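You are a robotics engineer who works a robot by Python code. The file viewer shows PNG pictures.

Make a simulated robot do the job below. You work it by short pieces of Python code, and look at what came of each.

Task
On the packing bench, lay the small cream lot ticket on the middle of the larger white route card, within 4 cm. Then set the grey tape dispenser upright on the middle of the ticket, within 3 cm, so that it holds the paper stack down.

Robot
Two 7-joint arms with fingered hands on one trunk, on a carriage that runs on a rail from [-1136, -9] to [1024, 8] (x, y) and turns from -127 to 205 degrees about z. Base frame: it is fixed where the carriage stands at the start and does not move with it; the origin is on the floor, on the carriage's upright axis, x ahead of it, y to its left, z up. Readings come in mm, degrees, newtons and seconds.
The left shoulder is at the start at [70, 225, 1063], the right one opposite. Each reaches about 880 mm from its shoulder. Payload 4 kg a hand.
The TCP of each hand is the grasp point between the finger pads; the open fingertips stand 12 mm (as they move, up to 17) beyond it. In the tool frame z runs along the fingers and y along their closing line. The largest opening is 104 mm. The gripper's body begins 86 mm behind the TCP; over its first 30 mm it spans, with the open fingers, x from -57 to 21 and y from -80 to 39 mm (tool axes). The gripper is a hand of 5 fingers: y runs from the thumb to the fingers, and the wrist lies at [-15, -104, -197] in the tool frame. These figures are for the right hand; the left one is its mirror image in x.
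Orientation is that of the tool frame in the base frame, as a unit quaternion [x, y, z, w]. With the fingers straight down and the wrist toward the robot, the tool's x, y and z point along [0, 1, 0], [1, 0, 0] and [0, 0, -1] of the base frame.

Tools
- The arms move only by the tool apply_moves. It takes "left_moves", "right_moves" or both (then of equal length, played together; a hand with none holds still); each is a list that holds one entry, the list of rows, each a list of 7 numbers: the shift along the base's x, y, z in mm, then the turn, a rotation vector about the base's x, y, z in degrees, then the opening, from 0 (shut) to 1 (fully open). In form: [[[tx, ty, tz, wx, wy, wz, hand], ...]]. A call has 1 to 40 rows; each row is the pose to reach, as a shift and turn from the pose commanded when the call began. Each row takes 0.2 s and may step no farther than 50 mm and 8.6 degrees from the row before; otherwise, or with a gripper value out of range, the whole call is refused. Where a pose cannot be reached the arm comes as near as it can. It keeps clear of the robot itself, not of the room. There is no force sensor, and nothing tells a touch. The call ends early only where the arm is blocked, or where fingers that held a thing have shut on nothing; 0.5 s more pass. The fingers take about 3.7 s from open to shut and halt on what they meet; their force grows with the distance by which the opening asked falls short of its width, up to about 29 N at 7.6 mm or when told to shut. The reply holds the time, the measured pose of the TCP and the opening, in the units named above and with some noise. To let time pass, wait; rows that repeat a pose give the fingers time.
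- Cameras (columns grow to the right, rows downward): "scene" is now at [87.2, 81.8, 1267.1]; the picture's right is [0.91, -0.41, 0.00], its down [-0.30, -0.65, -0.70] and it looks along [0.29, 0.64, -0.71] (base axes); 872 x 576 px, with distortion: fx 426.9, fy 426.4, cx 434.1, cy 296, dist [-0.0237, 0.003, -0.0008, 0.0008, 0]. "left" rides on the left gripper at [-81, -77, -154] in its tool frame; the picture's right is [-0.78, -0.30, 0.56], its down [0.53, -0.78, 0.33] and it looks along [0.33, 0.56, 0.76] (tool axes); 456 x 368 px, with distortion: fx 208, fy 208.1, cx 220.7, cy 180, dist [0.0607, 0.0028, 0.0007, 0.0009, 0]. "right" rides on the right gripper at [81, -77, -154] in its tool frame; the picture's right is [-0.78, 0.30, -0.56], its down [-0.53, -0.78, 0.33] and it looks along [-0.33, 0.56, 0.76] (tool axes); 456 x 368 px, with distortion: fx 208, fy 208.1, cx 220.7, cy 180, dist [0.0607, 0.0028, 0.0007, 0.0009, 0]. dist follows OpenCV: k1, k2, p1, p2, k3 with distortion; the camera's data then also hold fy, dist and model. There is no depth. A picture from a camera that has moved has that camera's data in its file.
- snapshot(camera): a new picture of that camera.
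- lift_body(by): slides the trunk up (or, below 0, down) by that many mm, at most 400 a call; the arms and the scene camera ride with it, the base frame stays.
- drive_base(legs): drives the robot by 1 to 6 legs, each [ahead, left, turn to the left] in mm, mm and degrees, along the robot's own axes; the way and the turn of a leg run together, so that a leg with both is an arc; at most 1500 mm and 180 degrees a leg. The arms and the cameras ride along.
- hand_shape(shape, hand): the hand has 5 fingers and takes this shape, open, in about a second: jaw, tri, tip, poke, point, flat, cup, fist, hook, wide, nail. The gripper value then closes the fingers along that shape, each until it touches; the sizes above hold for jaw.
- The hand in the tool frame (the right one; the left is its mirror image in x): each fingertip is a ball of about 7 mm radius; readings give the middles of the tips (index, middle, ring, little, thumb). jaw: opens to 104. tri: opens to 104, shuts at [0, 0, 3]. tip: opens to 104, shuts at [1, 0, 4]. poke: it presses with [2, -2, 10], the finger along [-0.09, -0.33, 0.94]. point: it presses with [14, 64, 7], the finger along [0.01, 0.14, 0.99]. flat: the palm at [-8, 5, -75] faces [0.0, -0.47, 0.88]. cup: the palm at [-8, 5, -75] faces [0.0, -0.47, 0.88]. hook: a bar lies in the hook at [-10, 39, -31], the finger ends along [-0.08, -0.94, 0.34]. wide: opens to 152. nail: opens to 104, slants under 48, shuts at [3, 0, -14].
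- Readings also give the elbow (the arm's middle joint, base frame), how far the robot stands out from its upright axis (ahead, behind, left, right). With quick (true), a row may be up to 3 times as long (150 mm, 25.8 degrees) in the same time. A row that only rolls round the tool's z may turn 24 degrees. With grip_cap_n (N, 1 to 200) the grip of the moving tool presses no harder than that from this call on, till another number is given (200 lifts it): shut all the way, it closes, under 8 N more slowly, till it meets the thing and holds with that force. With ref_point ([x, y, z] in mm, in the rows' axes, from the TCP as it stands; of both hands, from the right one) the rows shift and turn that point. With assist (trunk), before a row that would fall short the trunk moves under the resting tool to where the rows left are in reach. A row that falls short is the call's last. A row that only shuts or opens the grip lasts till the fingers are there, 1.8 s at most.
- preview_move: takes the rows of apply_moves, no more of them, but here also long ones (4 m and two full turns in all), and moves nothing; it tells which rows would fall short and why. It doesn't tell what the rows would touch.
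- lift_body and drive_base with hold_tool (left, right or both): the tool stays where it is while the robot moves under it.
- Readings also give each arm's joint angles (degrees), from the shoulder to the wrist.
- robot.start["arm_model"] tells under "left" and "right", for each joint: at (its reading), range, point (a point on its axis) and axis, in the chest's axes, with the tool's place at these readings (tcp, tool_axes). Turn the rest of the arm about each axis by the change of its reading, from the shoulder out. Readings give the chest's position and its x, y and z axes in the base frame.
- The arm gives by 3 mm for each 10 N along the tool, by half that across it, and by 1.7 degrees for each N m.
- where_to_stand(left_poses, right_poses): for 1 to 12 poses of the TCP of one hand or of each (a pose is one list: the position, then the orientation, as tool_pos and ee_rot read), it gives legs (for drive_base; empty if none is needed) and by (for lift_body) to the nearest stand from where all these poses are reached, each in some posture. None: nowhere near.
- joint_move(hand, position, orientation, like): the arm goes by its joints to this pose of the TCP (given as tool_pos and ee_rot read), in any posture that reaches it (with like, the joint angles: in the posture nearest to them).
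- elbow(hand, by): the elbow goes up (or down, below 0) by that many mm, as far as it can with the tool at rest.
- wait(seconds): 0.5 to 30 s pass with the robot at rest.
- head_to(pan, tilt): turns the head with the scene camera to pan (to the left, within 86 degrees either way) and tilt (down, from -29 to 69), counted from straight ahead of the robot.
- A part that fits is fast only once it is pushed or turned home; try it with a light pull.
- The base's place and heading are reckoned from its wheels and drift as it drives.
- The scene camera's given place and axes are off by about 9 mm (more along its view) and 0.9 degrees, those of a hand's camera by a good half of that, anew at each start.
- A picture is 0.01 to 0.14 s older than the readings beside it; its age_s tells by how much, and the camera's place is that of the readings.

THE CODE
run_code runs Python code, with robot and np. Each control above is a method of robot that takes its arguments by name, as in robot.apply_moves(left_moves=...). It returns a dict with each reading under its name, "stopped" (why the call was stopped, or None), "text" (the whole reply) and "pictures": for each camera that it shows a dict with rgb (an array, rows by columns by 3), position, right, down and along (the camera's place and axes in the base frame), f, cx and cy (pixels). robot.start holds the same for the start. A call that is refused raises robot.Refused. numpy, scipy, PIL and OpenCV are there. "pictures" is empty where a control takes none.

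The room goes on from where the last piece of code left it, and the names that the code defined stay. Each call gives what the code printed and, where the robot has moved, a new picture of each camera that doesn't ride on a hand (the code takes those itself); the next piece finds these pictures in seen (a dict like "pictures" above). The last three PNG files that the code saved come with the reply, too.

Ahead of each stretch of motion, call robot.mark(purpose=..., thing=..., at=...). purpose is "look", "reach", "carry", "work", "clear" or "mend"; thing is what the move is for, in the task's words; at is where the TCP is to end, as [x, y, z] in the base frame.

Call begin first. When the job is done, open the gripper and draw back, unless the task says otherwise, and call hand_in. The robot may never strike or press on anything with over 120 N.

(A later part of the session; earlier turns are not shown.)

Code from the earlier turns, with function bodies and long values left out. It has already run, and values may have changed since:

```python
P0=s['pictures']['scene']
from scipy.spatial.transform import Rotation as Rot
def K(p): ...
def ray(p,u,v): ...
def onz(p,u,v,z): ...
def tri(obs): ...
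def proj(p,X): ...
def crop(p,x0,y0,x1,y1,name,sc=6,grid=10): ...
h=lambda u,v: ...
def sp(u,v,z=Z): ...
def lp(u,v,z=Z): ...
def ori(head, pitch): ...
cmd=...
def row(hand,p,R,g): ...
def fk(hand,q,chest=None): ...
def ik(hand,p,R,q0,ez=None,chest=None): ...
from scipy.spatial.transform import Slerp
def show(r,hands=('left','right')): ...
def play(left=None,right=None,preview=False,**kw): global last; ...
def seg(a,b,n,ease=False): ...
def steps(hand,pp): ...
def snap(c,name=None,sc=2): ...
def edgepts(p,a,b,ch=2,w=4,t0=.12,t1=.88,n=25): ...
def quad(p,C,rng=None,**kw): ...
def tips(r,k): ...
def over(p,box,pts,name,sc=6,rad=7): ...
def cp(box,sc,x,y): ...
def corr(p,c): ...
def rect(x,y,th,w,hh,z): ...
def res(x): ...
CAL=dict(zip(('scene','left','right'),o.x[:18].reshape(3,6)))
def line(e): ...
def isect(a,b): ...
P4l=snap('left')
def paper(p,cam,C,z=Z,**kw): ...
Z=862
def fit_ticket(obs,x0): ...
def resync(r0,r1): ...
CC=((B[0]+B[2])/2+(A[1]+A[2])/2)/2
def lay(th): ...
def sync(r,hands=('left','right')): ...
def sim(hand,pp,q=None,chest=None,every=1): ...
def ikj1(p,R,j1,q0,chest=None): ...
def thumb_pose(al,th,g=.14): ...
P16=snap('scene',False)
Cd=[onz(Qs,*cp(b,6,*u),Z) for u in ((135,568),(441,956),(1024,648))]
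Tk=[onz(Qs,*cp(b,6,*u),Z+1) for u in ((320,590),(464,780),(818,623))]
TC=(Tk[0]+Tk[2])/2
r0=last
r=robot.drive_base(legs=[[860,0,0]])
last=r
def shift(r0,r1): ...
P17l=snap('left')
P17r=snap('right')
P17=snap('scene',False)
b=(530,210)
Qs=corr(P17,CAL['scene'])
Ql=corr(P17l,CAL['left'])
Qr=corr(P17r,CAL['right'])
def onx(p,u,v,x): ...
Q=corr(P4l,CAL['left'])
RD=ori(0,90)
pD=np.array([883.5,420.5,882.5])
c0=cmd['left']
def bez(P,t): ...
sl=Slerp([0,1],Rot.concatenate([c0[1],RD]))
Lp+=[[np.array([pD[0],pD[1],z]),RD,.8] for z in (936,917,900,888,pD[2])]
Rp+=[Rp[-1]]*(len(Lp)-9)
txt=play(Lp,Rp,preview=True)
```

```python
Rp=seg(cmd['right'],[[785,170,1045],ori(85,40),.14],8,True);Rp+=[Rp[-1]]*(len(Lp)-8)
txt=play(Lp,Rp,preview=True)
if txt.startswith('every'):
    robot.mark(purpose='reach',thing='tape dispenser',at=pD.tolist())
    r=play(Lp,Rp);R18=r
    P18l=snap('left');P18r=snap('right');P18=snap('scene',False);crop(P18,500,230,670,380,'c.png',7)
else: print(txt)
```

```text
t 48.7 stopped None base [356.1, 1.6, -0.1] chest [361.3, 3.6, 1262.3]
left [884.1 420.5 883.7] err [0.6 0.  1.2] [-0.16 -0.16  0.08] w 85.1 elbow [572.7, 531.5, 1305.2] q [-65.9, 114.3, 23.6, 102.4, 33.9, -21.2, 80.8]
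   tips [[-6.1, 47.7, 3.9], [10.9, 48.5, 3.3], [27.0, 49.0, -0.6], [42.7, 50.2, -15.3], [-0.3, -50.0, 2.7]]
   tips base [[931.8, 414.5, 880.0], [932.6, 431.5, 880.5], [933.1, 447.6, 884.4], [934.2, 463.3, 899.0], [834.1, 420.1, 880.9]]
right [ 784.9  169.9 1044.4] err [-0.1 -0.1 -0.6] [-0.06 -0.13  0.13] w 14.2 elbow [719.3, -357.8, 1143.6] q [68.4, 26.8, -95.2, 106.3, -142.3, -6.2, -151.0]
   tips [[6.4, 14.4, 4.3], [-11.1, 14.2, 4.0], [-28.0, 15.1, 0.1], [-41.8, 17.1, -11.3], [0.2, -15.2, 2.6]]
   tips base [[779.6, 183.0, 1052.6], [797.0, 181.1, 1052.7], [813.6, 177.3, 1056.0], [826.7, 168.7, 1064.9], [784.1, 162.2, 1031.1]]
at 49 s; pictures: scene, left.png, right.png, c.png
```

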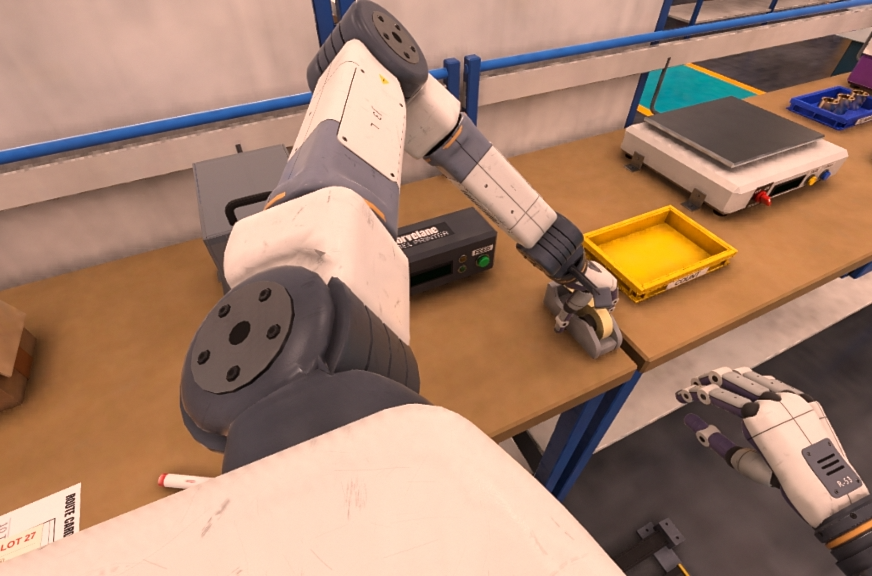

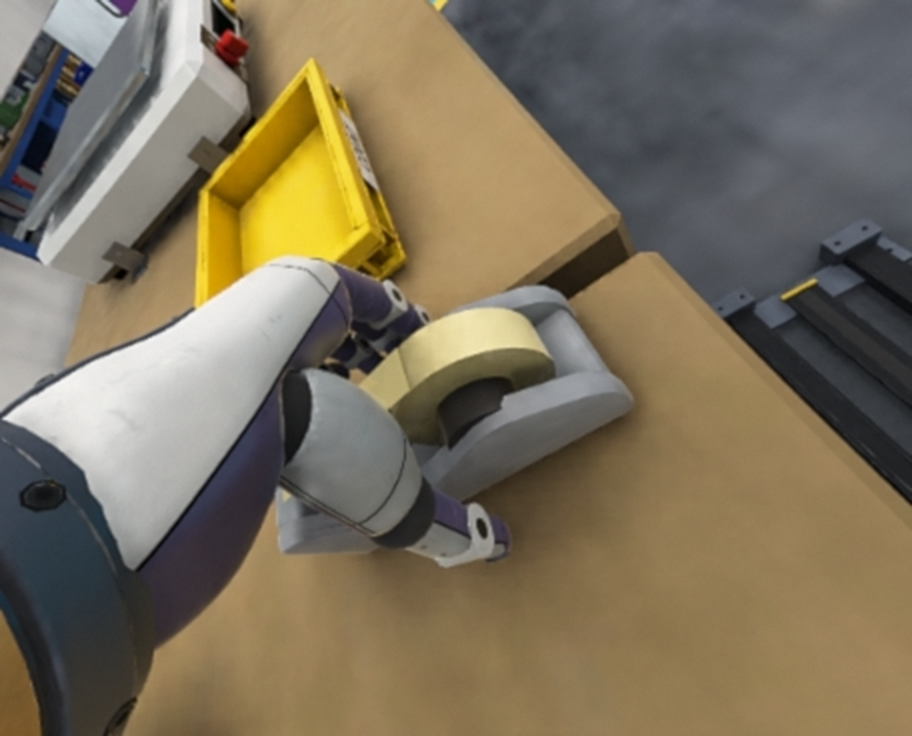

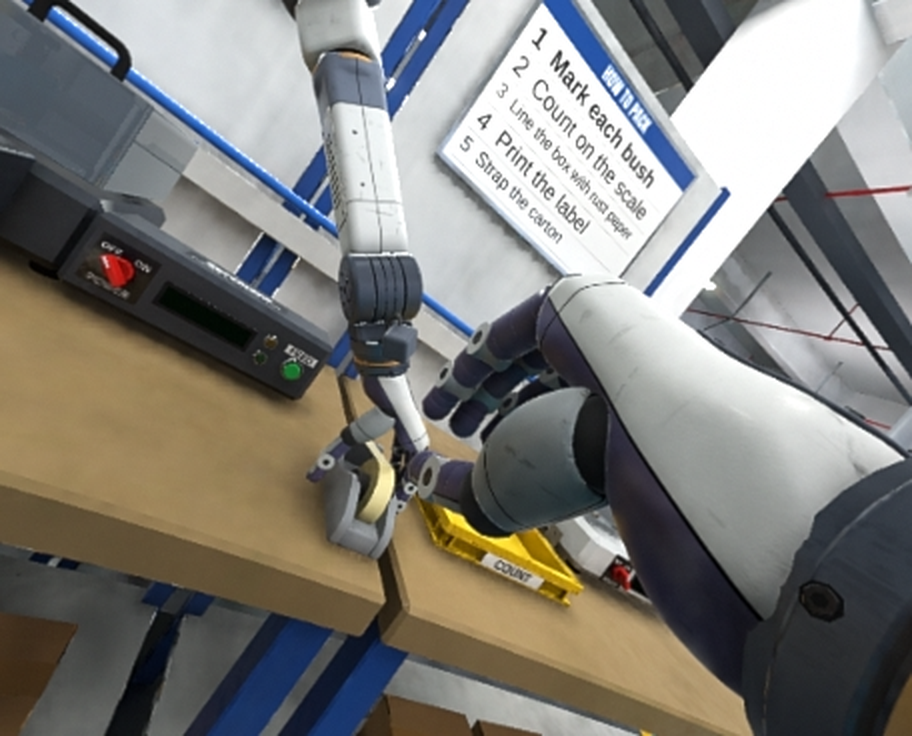

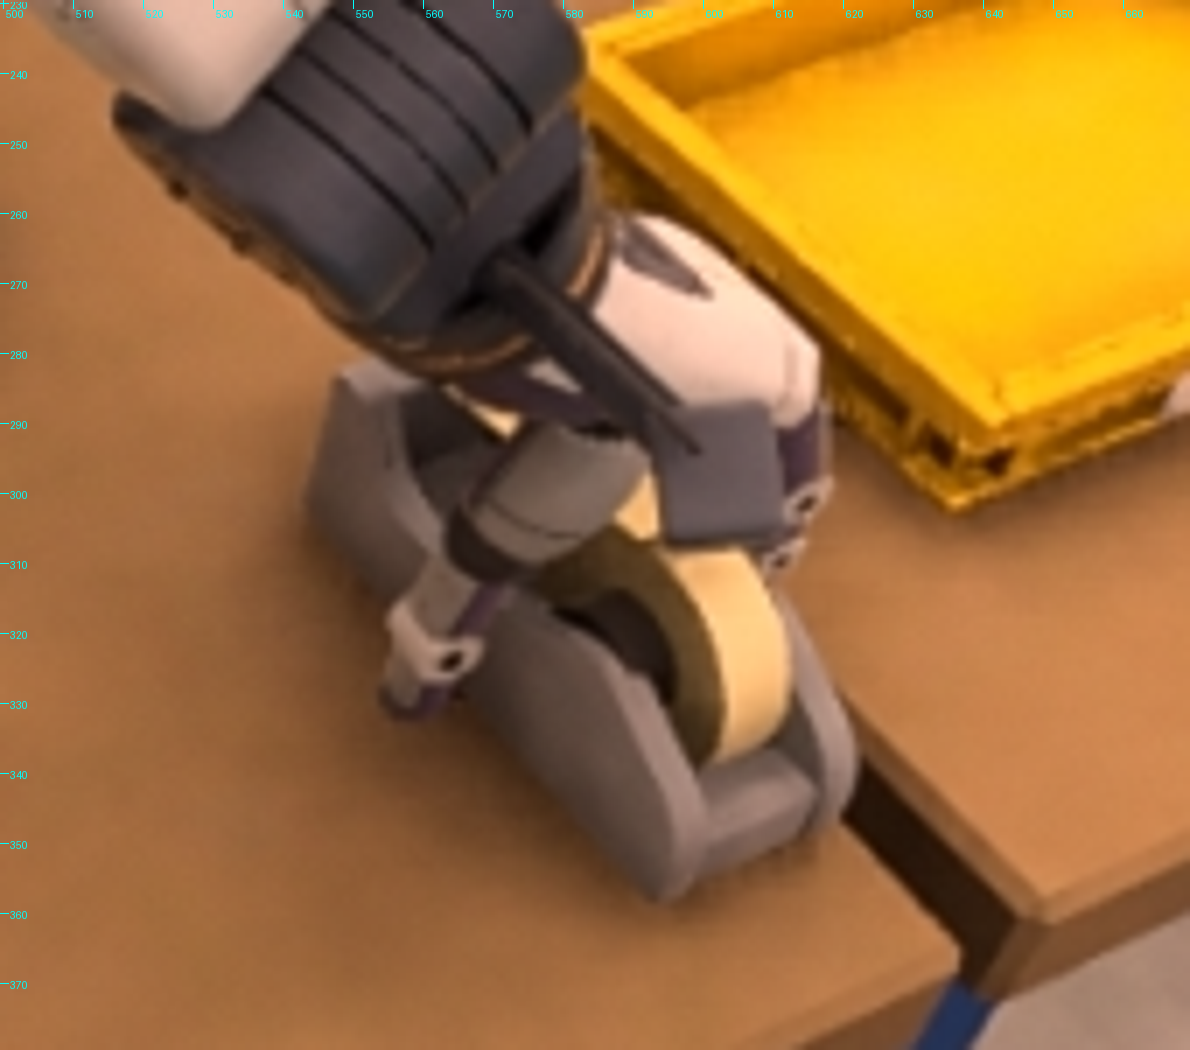

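```python
Ql=corr(P18l,CAL['left']);print([onz(Ql,*h(*u),861) for u in ((632,408),(480,492))])
Lp=[[pD,RD,.36]]*3
r=play(Lp,grip_cap_n=200);R19=r
P19l=snap('left','a.png')
if 44<r['left_gripper_width']<60:
    robot.mark(purpose='carry',thing='tape dispenser',at=[870,412,945])
    Lp=[[pD+d,RD,.36] for d in ([0,0,4],[0,0,12],[0,0,24],[-4,-3,38],[-9,-6,51],[-13.5,-8.5,60])]
    sim('left',Lp)
    r=play(Lp);R20=r
    P20l=snap('left');P20r=snap('right')
```

```text
[array([856.87, 350.39, 861.  ]), array([855.55, 426.03, 861.  ])]
t 50.3 stopped None base [356.1, 1.6, -0.1] chest [361.4, 3.6, 1262.4]
left [884.  420.5 883.6] err [0.5 0.  1.1] [-0.08  0.08 -0.32] w 45.8 elbow [574.5, 531.3, 1304.7] q [-65.8, 114.5, 23.4, 102.3, 34.2, -20.9, 80.4]
   tips [[-4.8, 33.0, 3.9], [12.2, 32.7, 4.4], [28.4, 33.1, 0.2], [43.6, 32.1, -12.2], [-1.3, -34.1, 3.1]]
   tips base [[917.0, 415.5, 879.7], [916.8, 432.5, 879.1], [917.3, 448.7, 883.3], [916.4, 463.9, 895.7], [849.9, 419.4, 880.5]]
  elbow z [1309, 1315, 1324, 1334, 1343, 1348] q [-46. 114.  10. 111.  45. -24.  73.] err 0.0 elbow [ 547.96  536.89 1348.11]
t 51.9 stopped None base [356.1, 1.6, -0.1] chest [361.5, 4.1, 1262.1]
left [871.  413.9 941.7] err [ 1.   1.9 -0.8] [-0.08 -0.08 -0.  ] w 43.8 elbow [557.7, 526.2, 1359.8] q [-44.8, 117.1, 7.1, 110.5, 41.3, -21.9, 78.8]
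   tips [[-6.8, 32.7, 3.5], [11.2, 32.0, 4.5], [27.7, 31.0, 0.9], [43.0, 30.0, -12.6], [-1.3, -34.1, 3.1]]
   tips base [[903.7, 407.1, 938.3], [903.0, 425.1, 937.2], [902.0, 441.6, 940.8], [901.0, 456.9, 954.3], [836.9, 412.6, 938.6]]
at 52 s; pictures: scene, a.png, left.png, right.png
```

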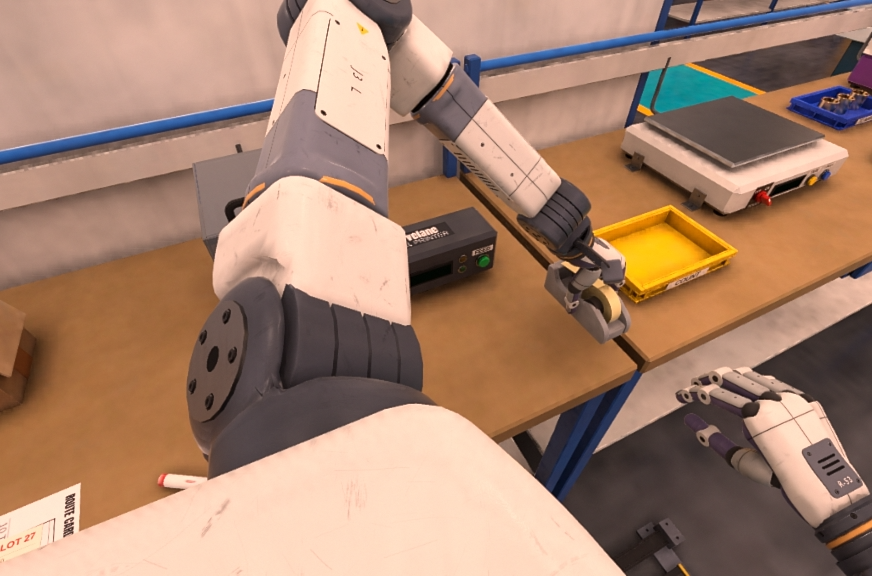

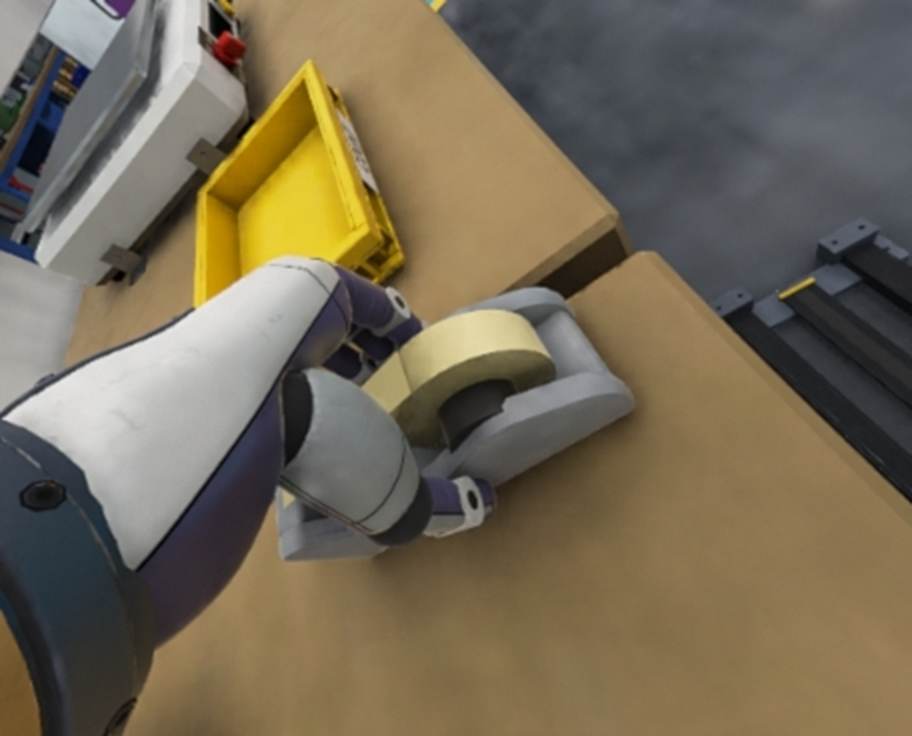

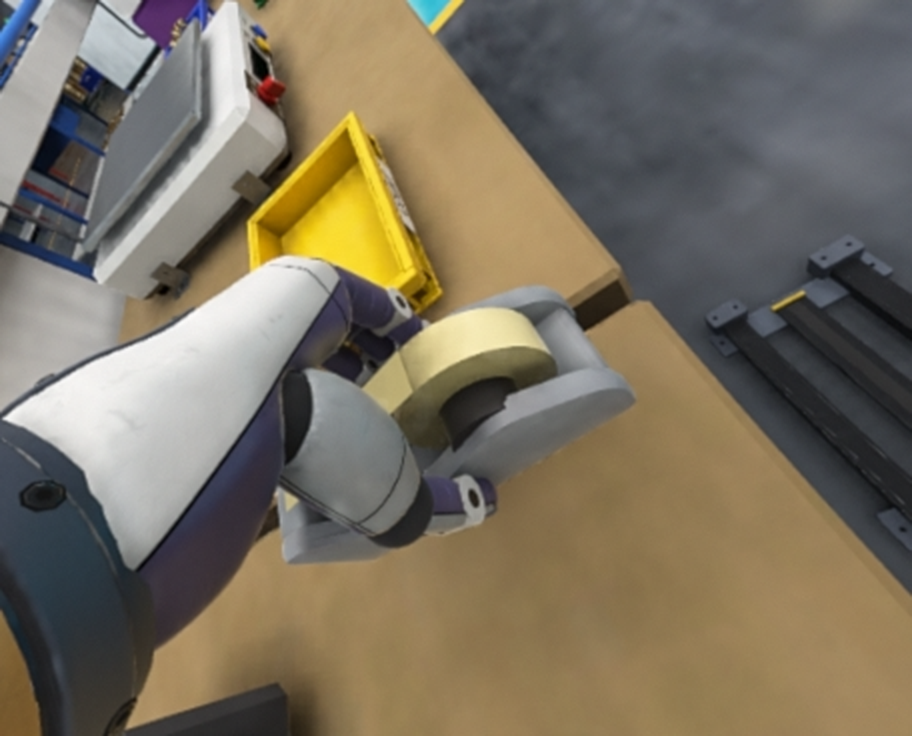

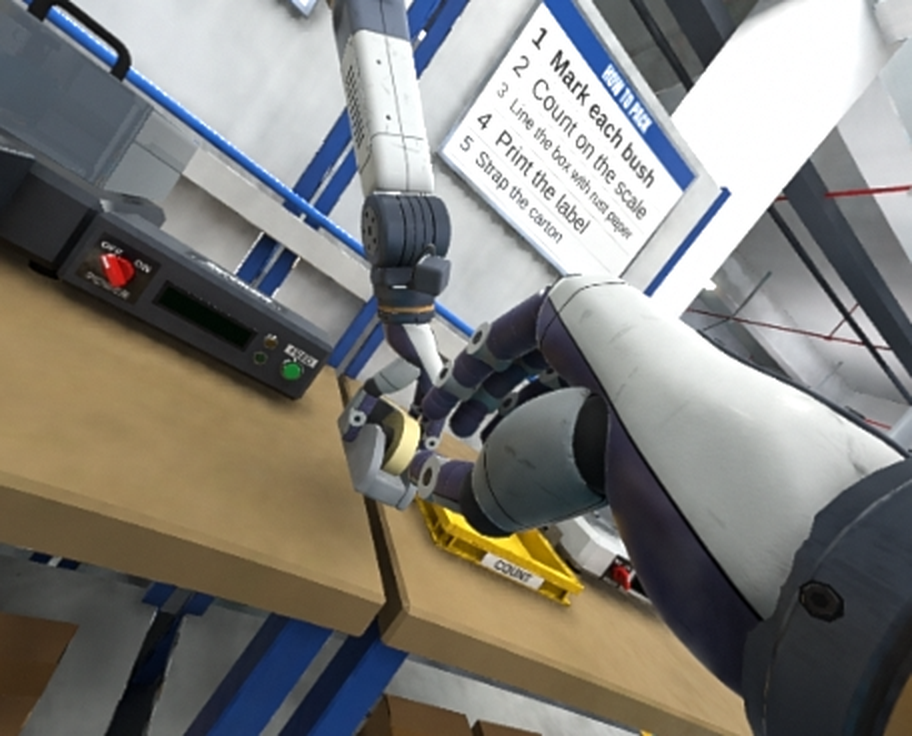

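```python
robot.mark(purpose='carry',thing='tape dispenser',at=[-30,405,942])
r0=last;r=robot.drive_base(legs=[[-898,0,0]]);last=r;shift(r0,r);show(r);R21=r
P21l=snap('left');P21r=snap('right');P21=snap('scene',False);crop(P21,480,230,700,400,'c.png',6)
```

```text
t 57.2 stopped None base [-524.8, -7.1, 0.0] chest [-522.8, -5.5, 1263.1]
left [-14.7 407.5 942.3] err [ 1.   1.9 -0.2] [-0.08  0.08  0.16] w 44.4 elbow [-328.2, 522.1, 1358.0] q [-44.7, 117.2, 7.0, 110.6, 41.4, -21.8, 78.8]
   tips [[-6.4, 32.2, 4.1], [11.2, 32.0, 4.5], [27.3, 31.9, 1.1], [43.0, 30.0, -12.6], [0.7, -35.2, 2.6]]
   tips base [[17.5, 401.2, 938.2], [17.3, 418.8, 937.7], [17.1, 434.9, 941.1], [15.2, 450.6, 954.8], [-49.9, 408.1, 939.7]]
right [ -99.   163.9 1043.4] err [ 0.1  0.3 -1.6] [-0.05 -0.03  0.18] w 14.2 elbow [-165.9, -367.0, 1146.1] q [68.4, 26.8, -95.2, 106.3, -142.3, -6.2, -151.0]
   tips [[6.4, 14.4, 4.3], [-11.1, 14.2, 4.0], [-28.0, 15.1, 0.1], [-41.8, 17.1, -11.3], [0.2, -15.2, 2.6]]
   tips base [[-104.3, 177.0, 1051.7], [-86.9, 175.1, 1051.7], [-70.3, 171.3, 1054.9], [-57.2, 162.7, 1063.8], [-99.8, 156.2, 1030.1]]
at 57 s; pictures: scene, left.png, right.png, c.png
```

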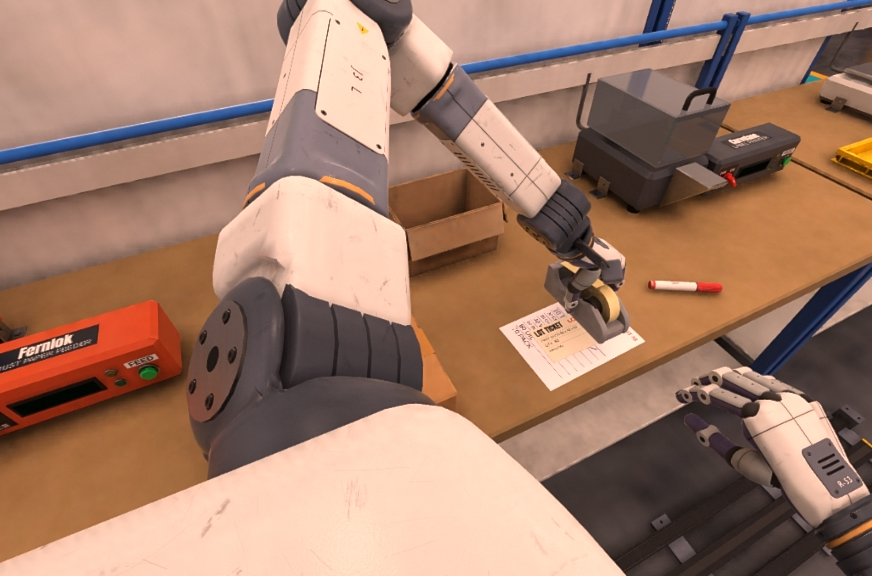

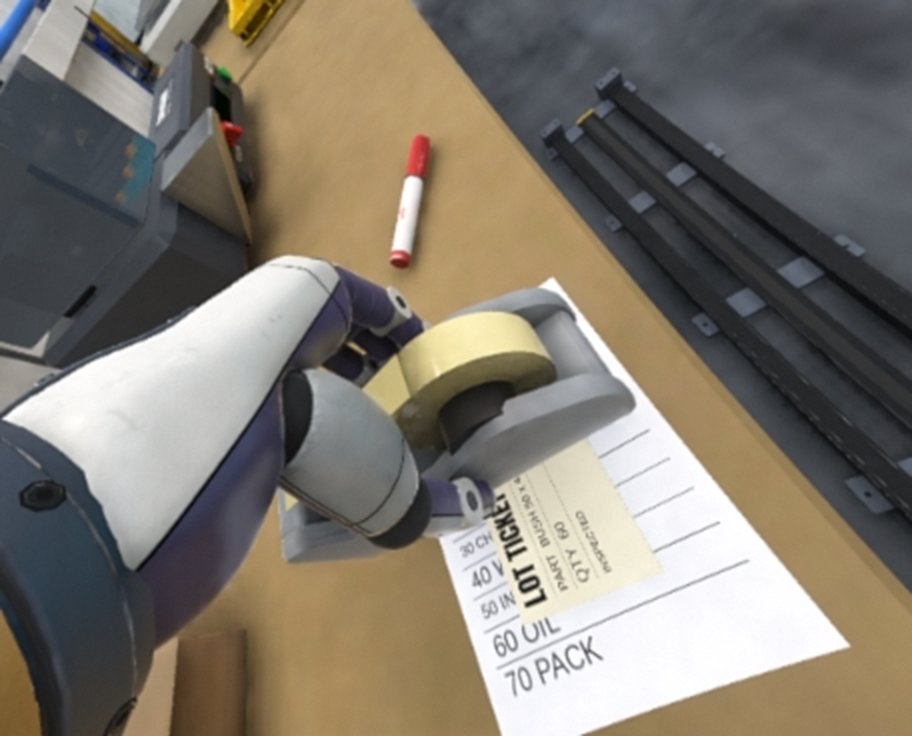

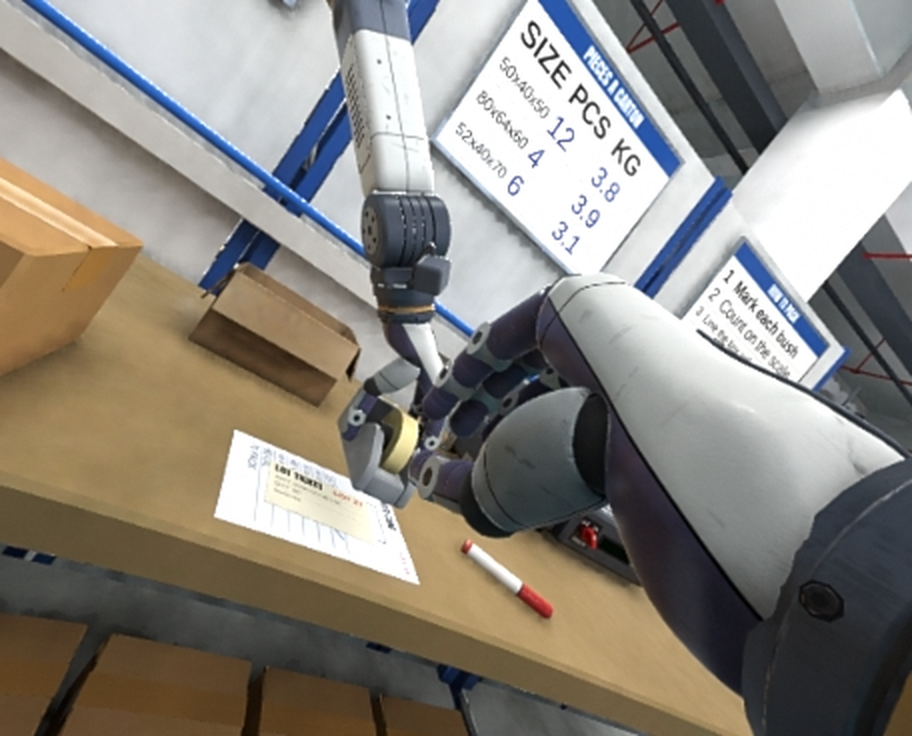

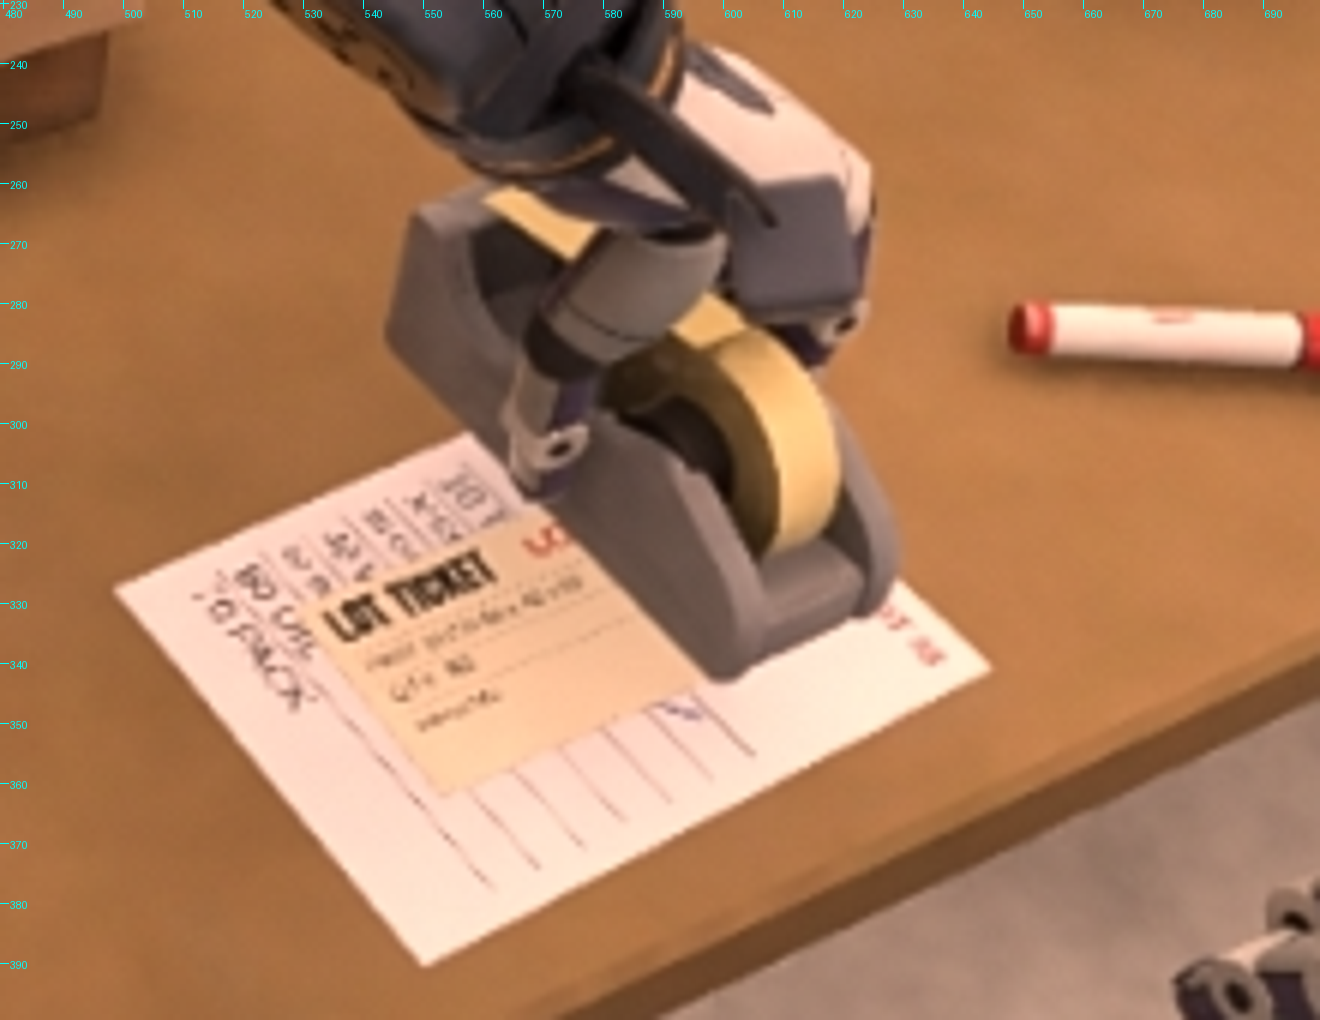

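```python
b=(480,230);Qs=corr(P21,CAL['scene']);Ql=corr(P21l,CAL['left'])
Cd2=[onz(Qs,*cp(b,6,*u),Z) for u in ((111,587),(424,968),(993,668))];Tk2=[onz(Qs,*cp(b,6,*u),Z+1) for u in ((296,610),(446,799))]
Tk3=[onz(Ql,*h(*u),Z+1) for u in ((523,626),(663,570))]
print(Cd2,Tk2,Tk3)
d=(np.mean(Cd2,0)-np.mean(Cd,0)+np.mean(Tk3,0)-np.mean(Tk[:2],0))/2;TC2=TC+d;print(TC2)
pS=np.array([TC2[0]+.2,TC2[1]-4.5,884.8]);c0=cmd['left']
Lp=[[np.r_[c0[0][:2]*(1-t)+pS[:2]*t,z],RD,.36] for t,z in ((.3,936),(.65,924),(.9,911),(1,900),(1,893),(1,889),(1,886.5),(1,pS[2]))]
sim('left',Lp)
if np.linalg.norm(d)<20:
    robot.mark(purpose='carry',thing='tape dispenser',at=pS.tolist())
    r=play(Lp);R22=r
    P22l=snap('left');P22r=snap('right');P22=snap('scene',False);crop(P22,480,250,680,410,'c.png',6)
```

```text
[array([-137.03,  474.47,  862.  ]), array([-129.15,  325.05,  862.  ]), array([ 80.67, 336.8 , 862.  ])] [array([-92.24, 442.44, 863.  ]), array([-92.23, 366.97, 863.  ])] [array([-92.03, 441.12, 863.  ]), array([-90.98, 366.02, 863.  ])]
[-29.85 405.12 863.  ]
  elbow z [1354, 1341, 1330, 1321, 1316, 1313, 1311, 1310] q [-62. 112.  19. 109.  27. -25.  86.] err 0.0 elbow [-327.34  532.66 1309.65]
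t 59.1 stopped None base [-524.8, -7.1, 0.1] chest [-523.0, -5.1, 1263.2]
left [-28.3 401.6 885.7] err [1.35 0.98 0.9 ] [-0.08  0.08  0.16] w 44.4 elbow [-329.2, 532.0, 1310.2] q [-61.7, 111.7, 19.6, 109.1, 27.8, -25.0, 85.5]
   tips [[-6.4, 32.2, 4.1], [11.2, 32.0, 4.5], [27.3, 32.2, -0.6], [43.0, 30.0, -12.6], [0.7, -35.2, 2.6]]
   tips base [[3.9, 395.3, 881.6], [3.7, 412.9, 881.1], [3.8, 429.0, 886.2], [1.6, 444.7, 898.2], [-63.5, 402.2, 883.1]]
at 59 s; pictures: scene, left.png, right.png, c.png
```

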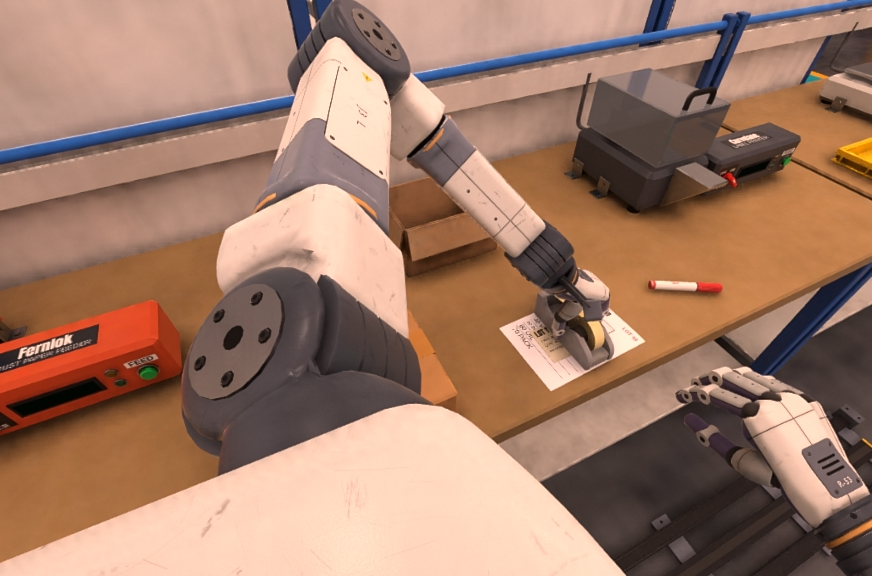

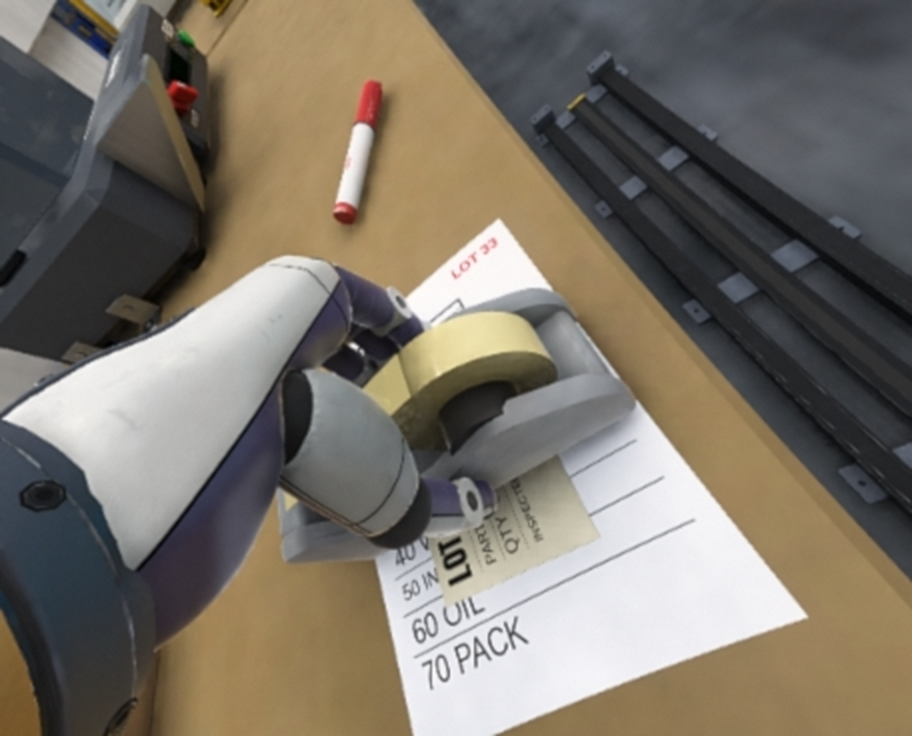

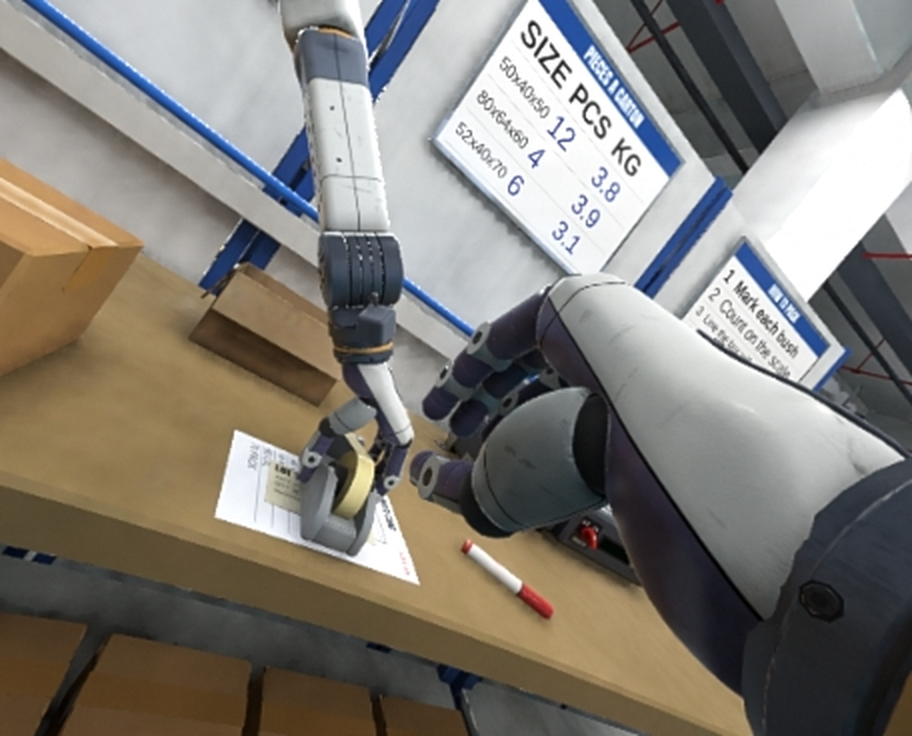

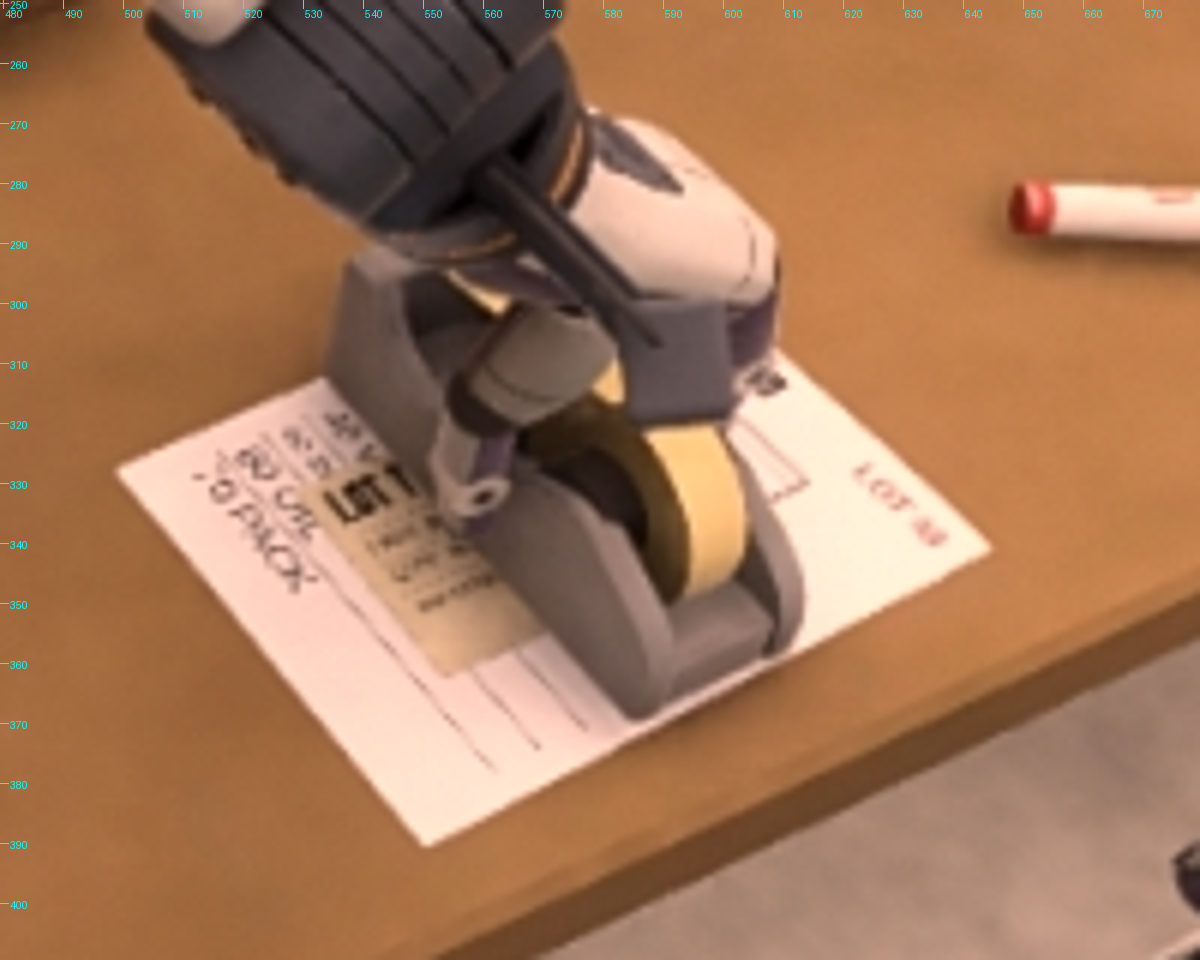

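```python
pE=pS+[-30,-25,185]
robot.mark(purpose='clear',thing='tape dispenser',at=pE.tolist())
Lp=[[pS,RD,.8]]+[[pS+d,RD,g] for d,g in (([0,0,8],.82),([0,0,26],.86),([0,0,52],.9),([-1,-1,82],.95),([-6,-5,114],1),([-14,-12,145],1),([-23,-19,170],1),([-30,-25,185],1))]
sim('left',Lp)
txt=play(Lp,preview=True);print(txt)
if txt.startswith('every'):
    r=play(Lp);R23=r
    P23l=snap('left');P23r=snap('right',False);P23=snap('scene',False);crop(P23,480,270,670,410,'c.png',7);crop(P23r,95,200,225,305,'b.png',9)
```

```text
elbow z [1308, 1314, 1328, 1351, 1381, 1415, 1449, 1478, 1495] q [-13. 136. -15. 126.  61. -15.  76.] err 0.0 elbow [-379.43  458.49 1494.8 ]
every row is in reach
left fingertips at the last pose, as now bent (base frame): [[-27.0, 371.0, 1066.0], [-27.0, 388.0, 1066.0], [-27.0, 404.0, 1070.0], [-29.0, 420.0, 1082.0], [-94.0, 376.0, 1067.0]]
t 62.2 stopped None base [-524.8, -7.1, 0.1] chest [-524.3, -4.6, 1262.1]
left [ -59.8  377.1 1069.9] err [-0.15  1.48  0.1 ] [-0.16 -0.16  0.16] w 101.7 elbow [-388.7, 466.8, 1484.6] q [-12.2, 133.9, -14.4, 125.9, 63.3, -17.3, 72.2]
   tips [[-5.8, 58.2, 2.3], [10.6, 59.5, 4.3], [28.1, 60.4, 1.1], [43.0, 57.0, -18.9], [-0.4, -59.5, 1.7]]
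   tips base [[-1.6, 371.5, 1067.8], [-0.3, 387.9, 1065.7], [0.5, 405.4, 1068.9], [-3.0, 420.3, 1088.8], [-119.3, 376.5, 1068.0]]
at 62 s; pictures: scene, left.png, c.png, b.png
```

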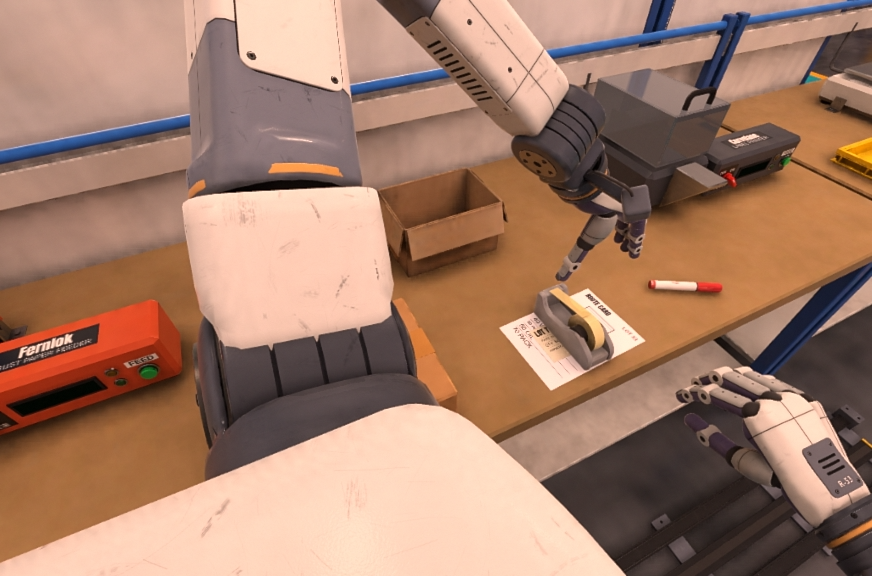

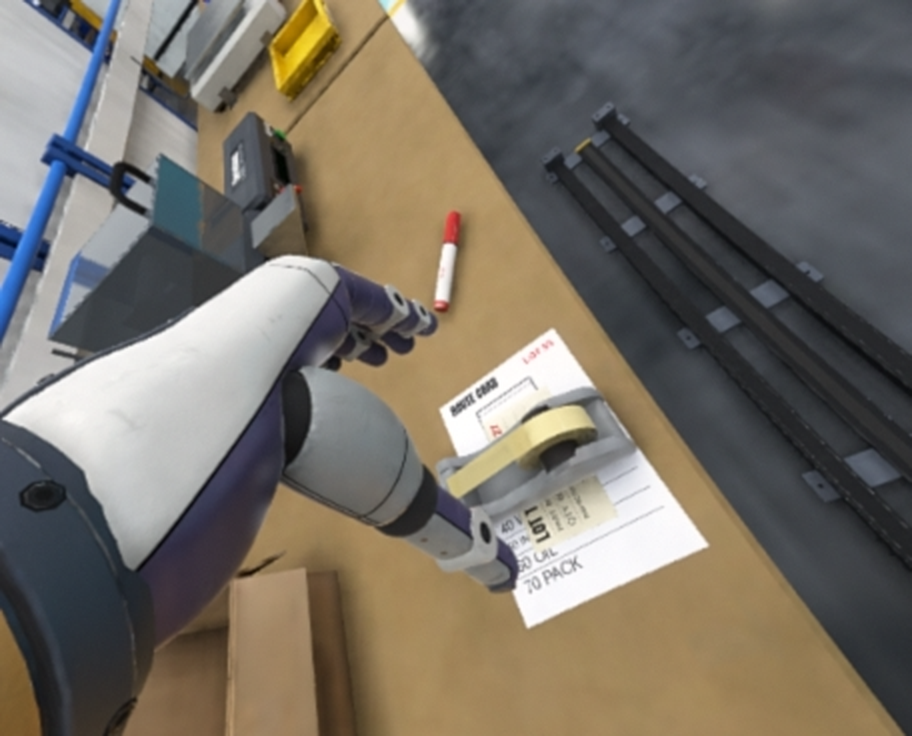

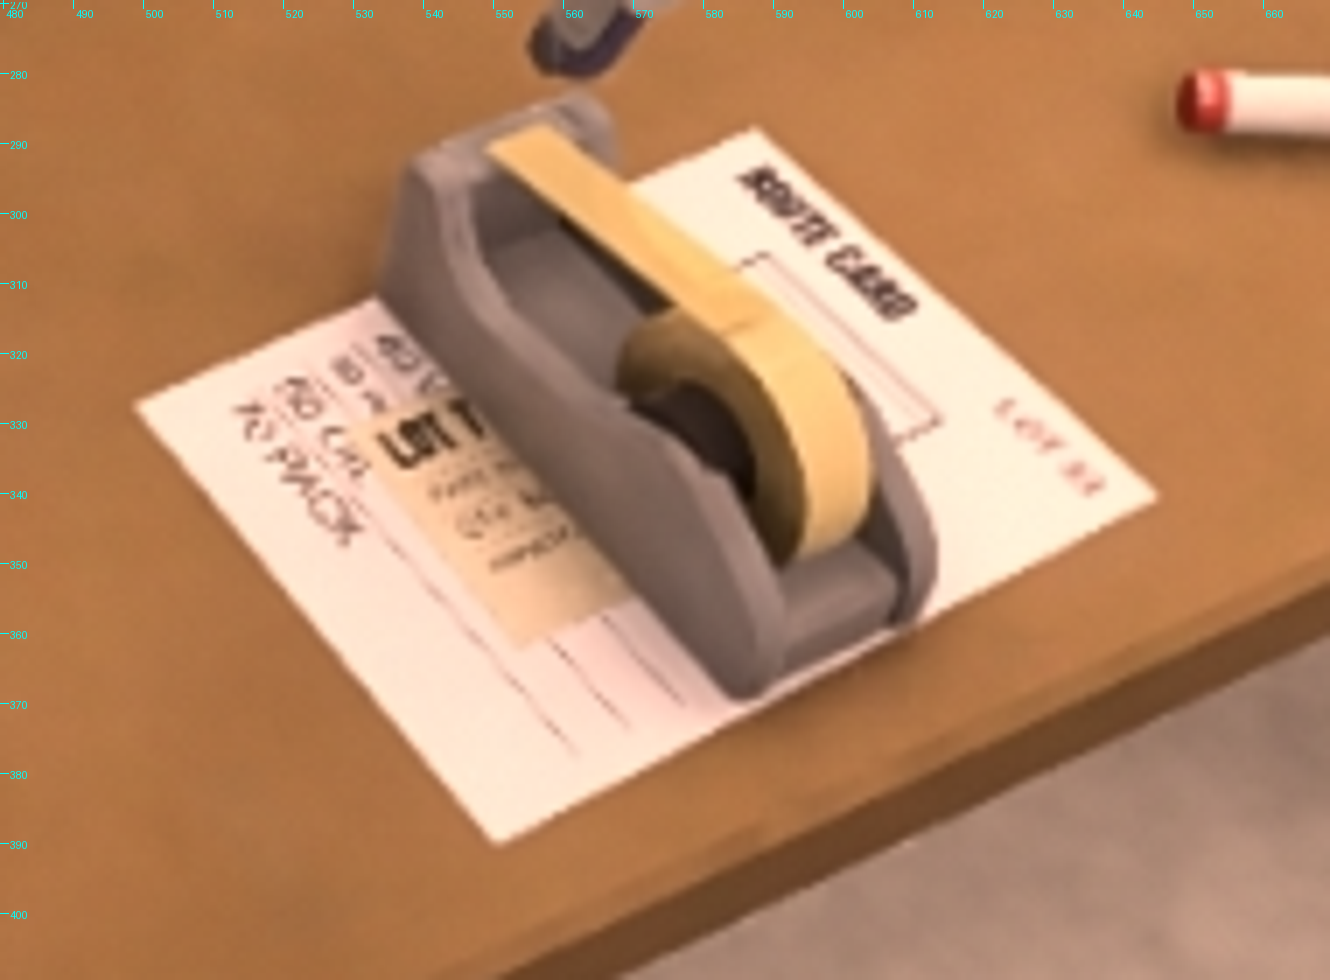

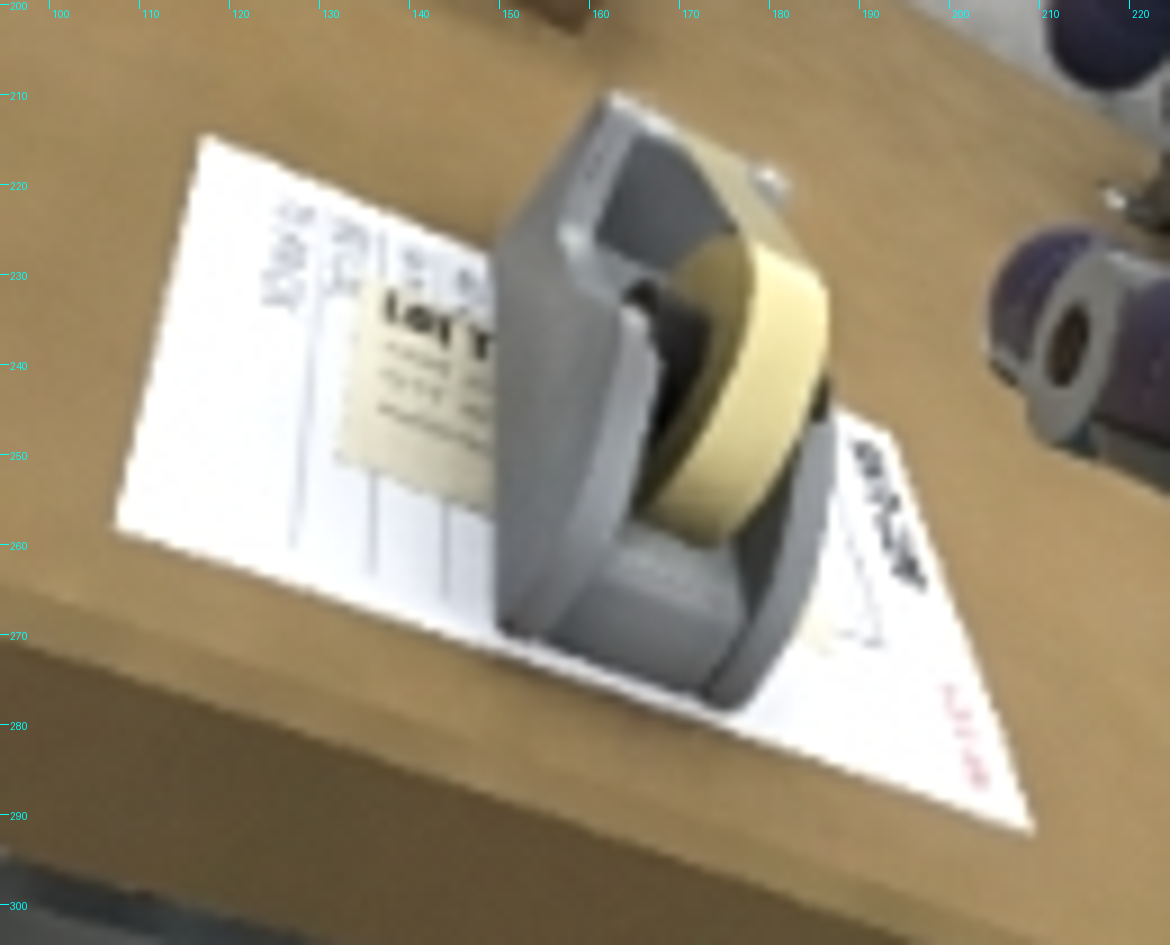

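```python
b=(480,270);Qs=corr(P23,CAL['scene'])
C4=np.array([onz(Qs,*cp(b,7,*u),862) for u in ((132,405),(497,847),(1160,496),(754,126))])
T2=np.array([onz(Qs,*cp(b,7,*u),863) for u in ((346,432),(521,648))])
D=np.array([onz(Qs,*cp(b,7,*u),863) for u in ((378,290),(738,703),(918,625))])
v=(T2[0]-T2[1]);v/=np.linalg.norm(v);tc=T2.mean(0)+63*np.array([v[1],-v[0],0]);dc=(D[0]+D[2])/2
print('card',C4.mean(0),'ticket',tc,'disp',dc)
print('ticket-card',np.linalg.norm((tc-C4.mean(0))[:2]),'disp-ticket',np.linalg.norm((dc-tc)[:2]),'card shift',np.linalg.norm((C4.mean(0)-CC)[:2]),'card turn',np.degrees(np.arctan2(*(C4[2]-C4[1])[1::-1])))
print('carton far corner',onz(Qs,402,297,980.4),'marker',onz(Qs,722,288,870))
```

```text
card [-27.88 405.52 862.  ] ticket [-29.39 405.27 863.  ] disp [-29.56 405.5  863.  ]
ticket-card 1.5292342973076847 disp-ticket 0.2868147979084532 card shift 7.326330906834397 card turn 3.3154383936060787
carton far corner [-301.61  510.91  980.4 ] marker [302.97 366.88 870.  ]
at 62 s; pictures: none, as the robot has not moved
```

Request:
hand_in()

```text
Handed in.
```

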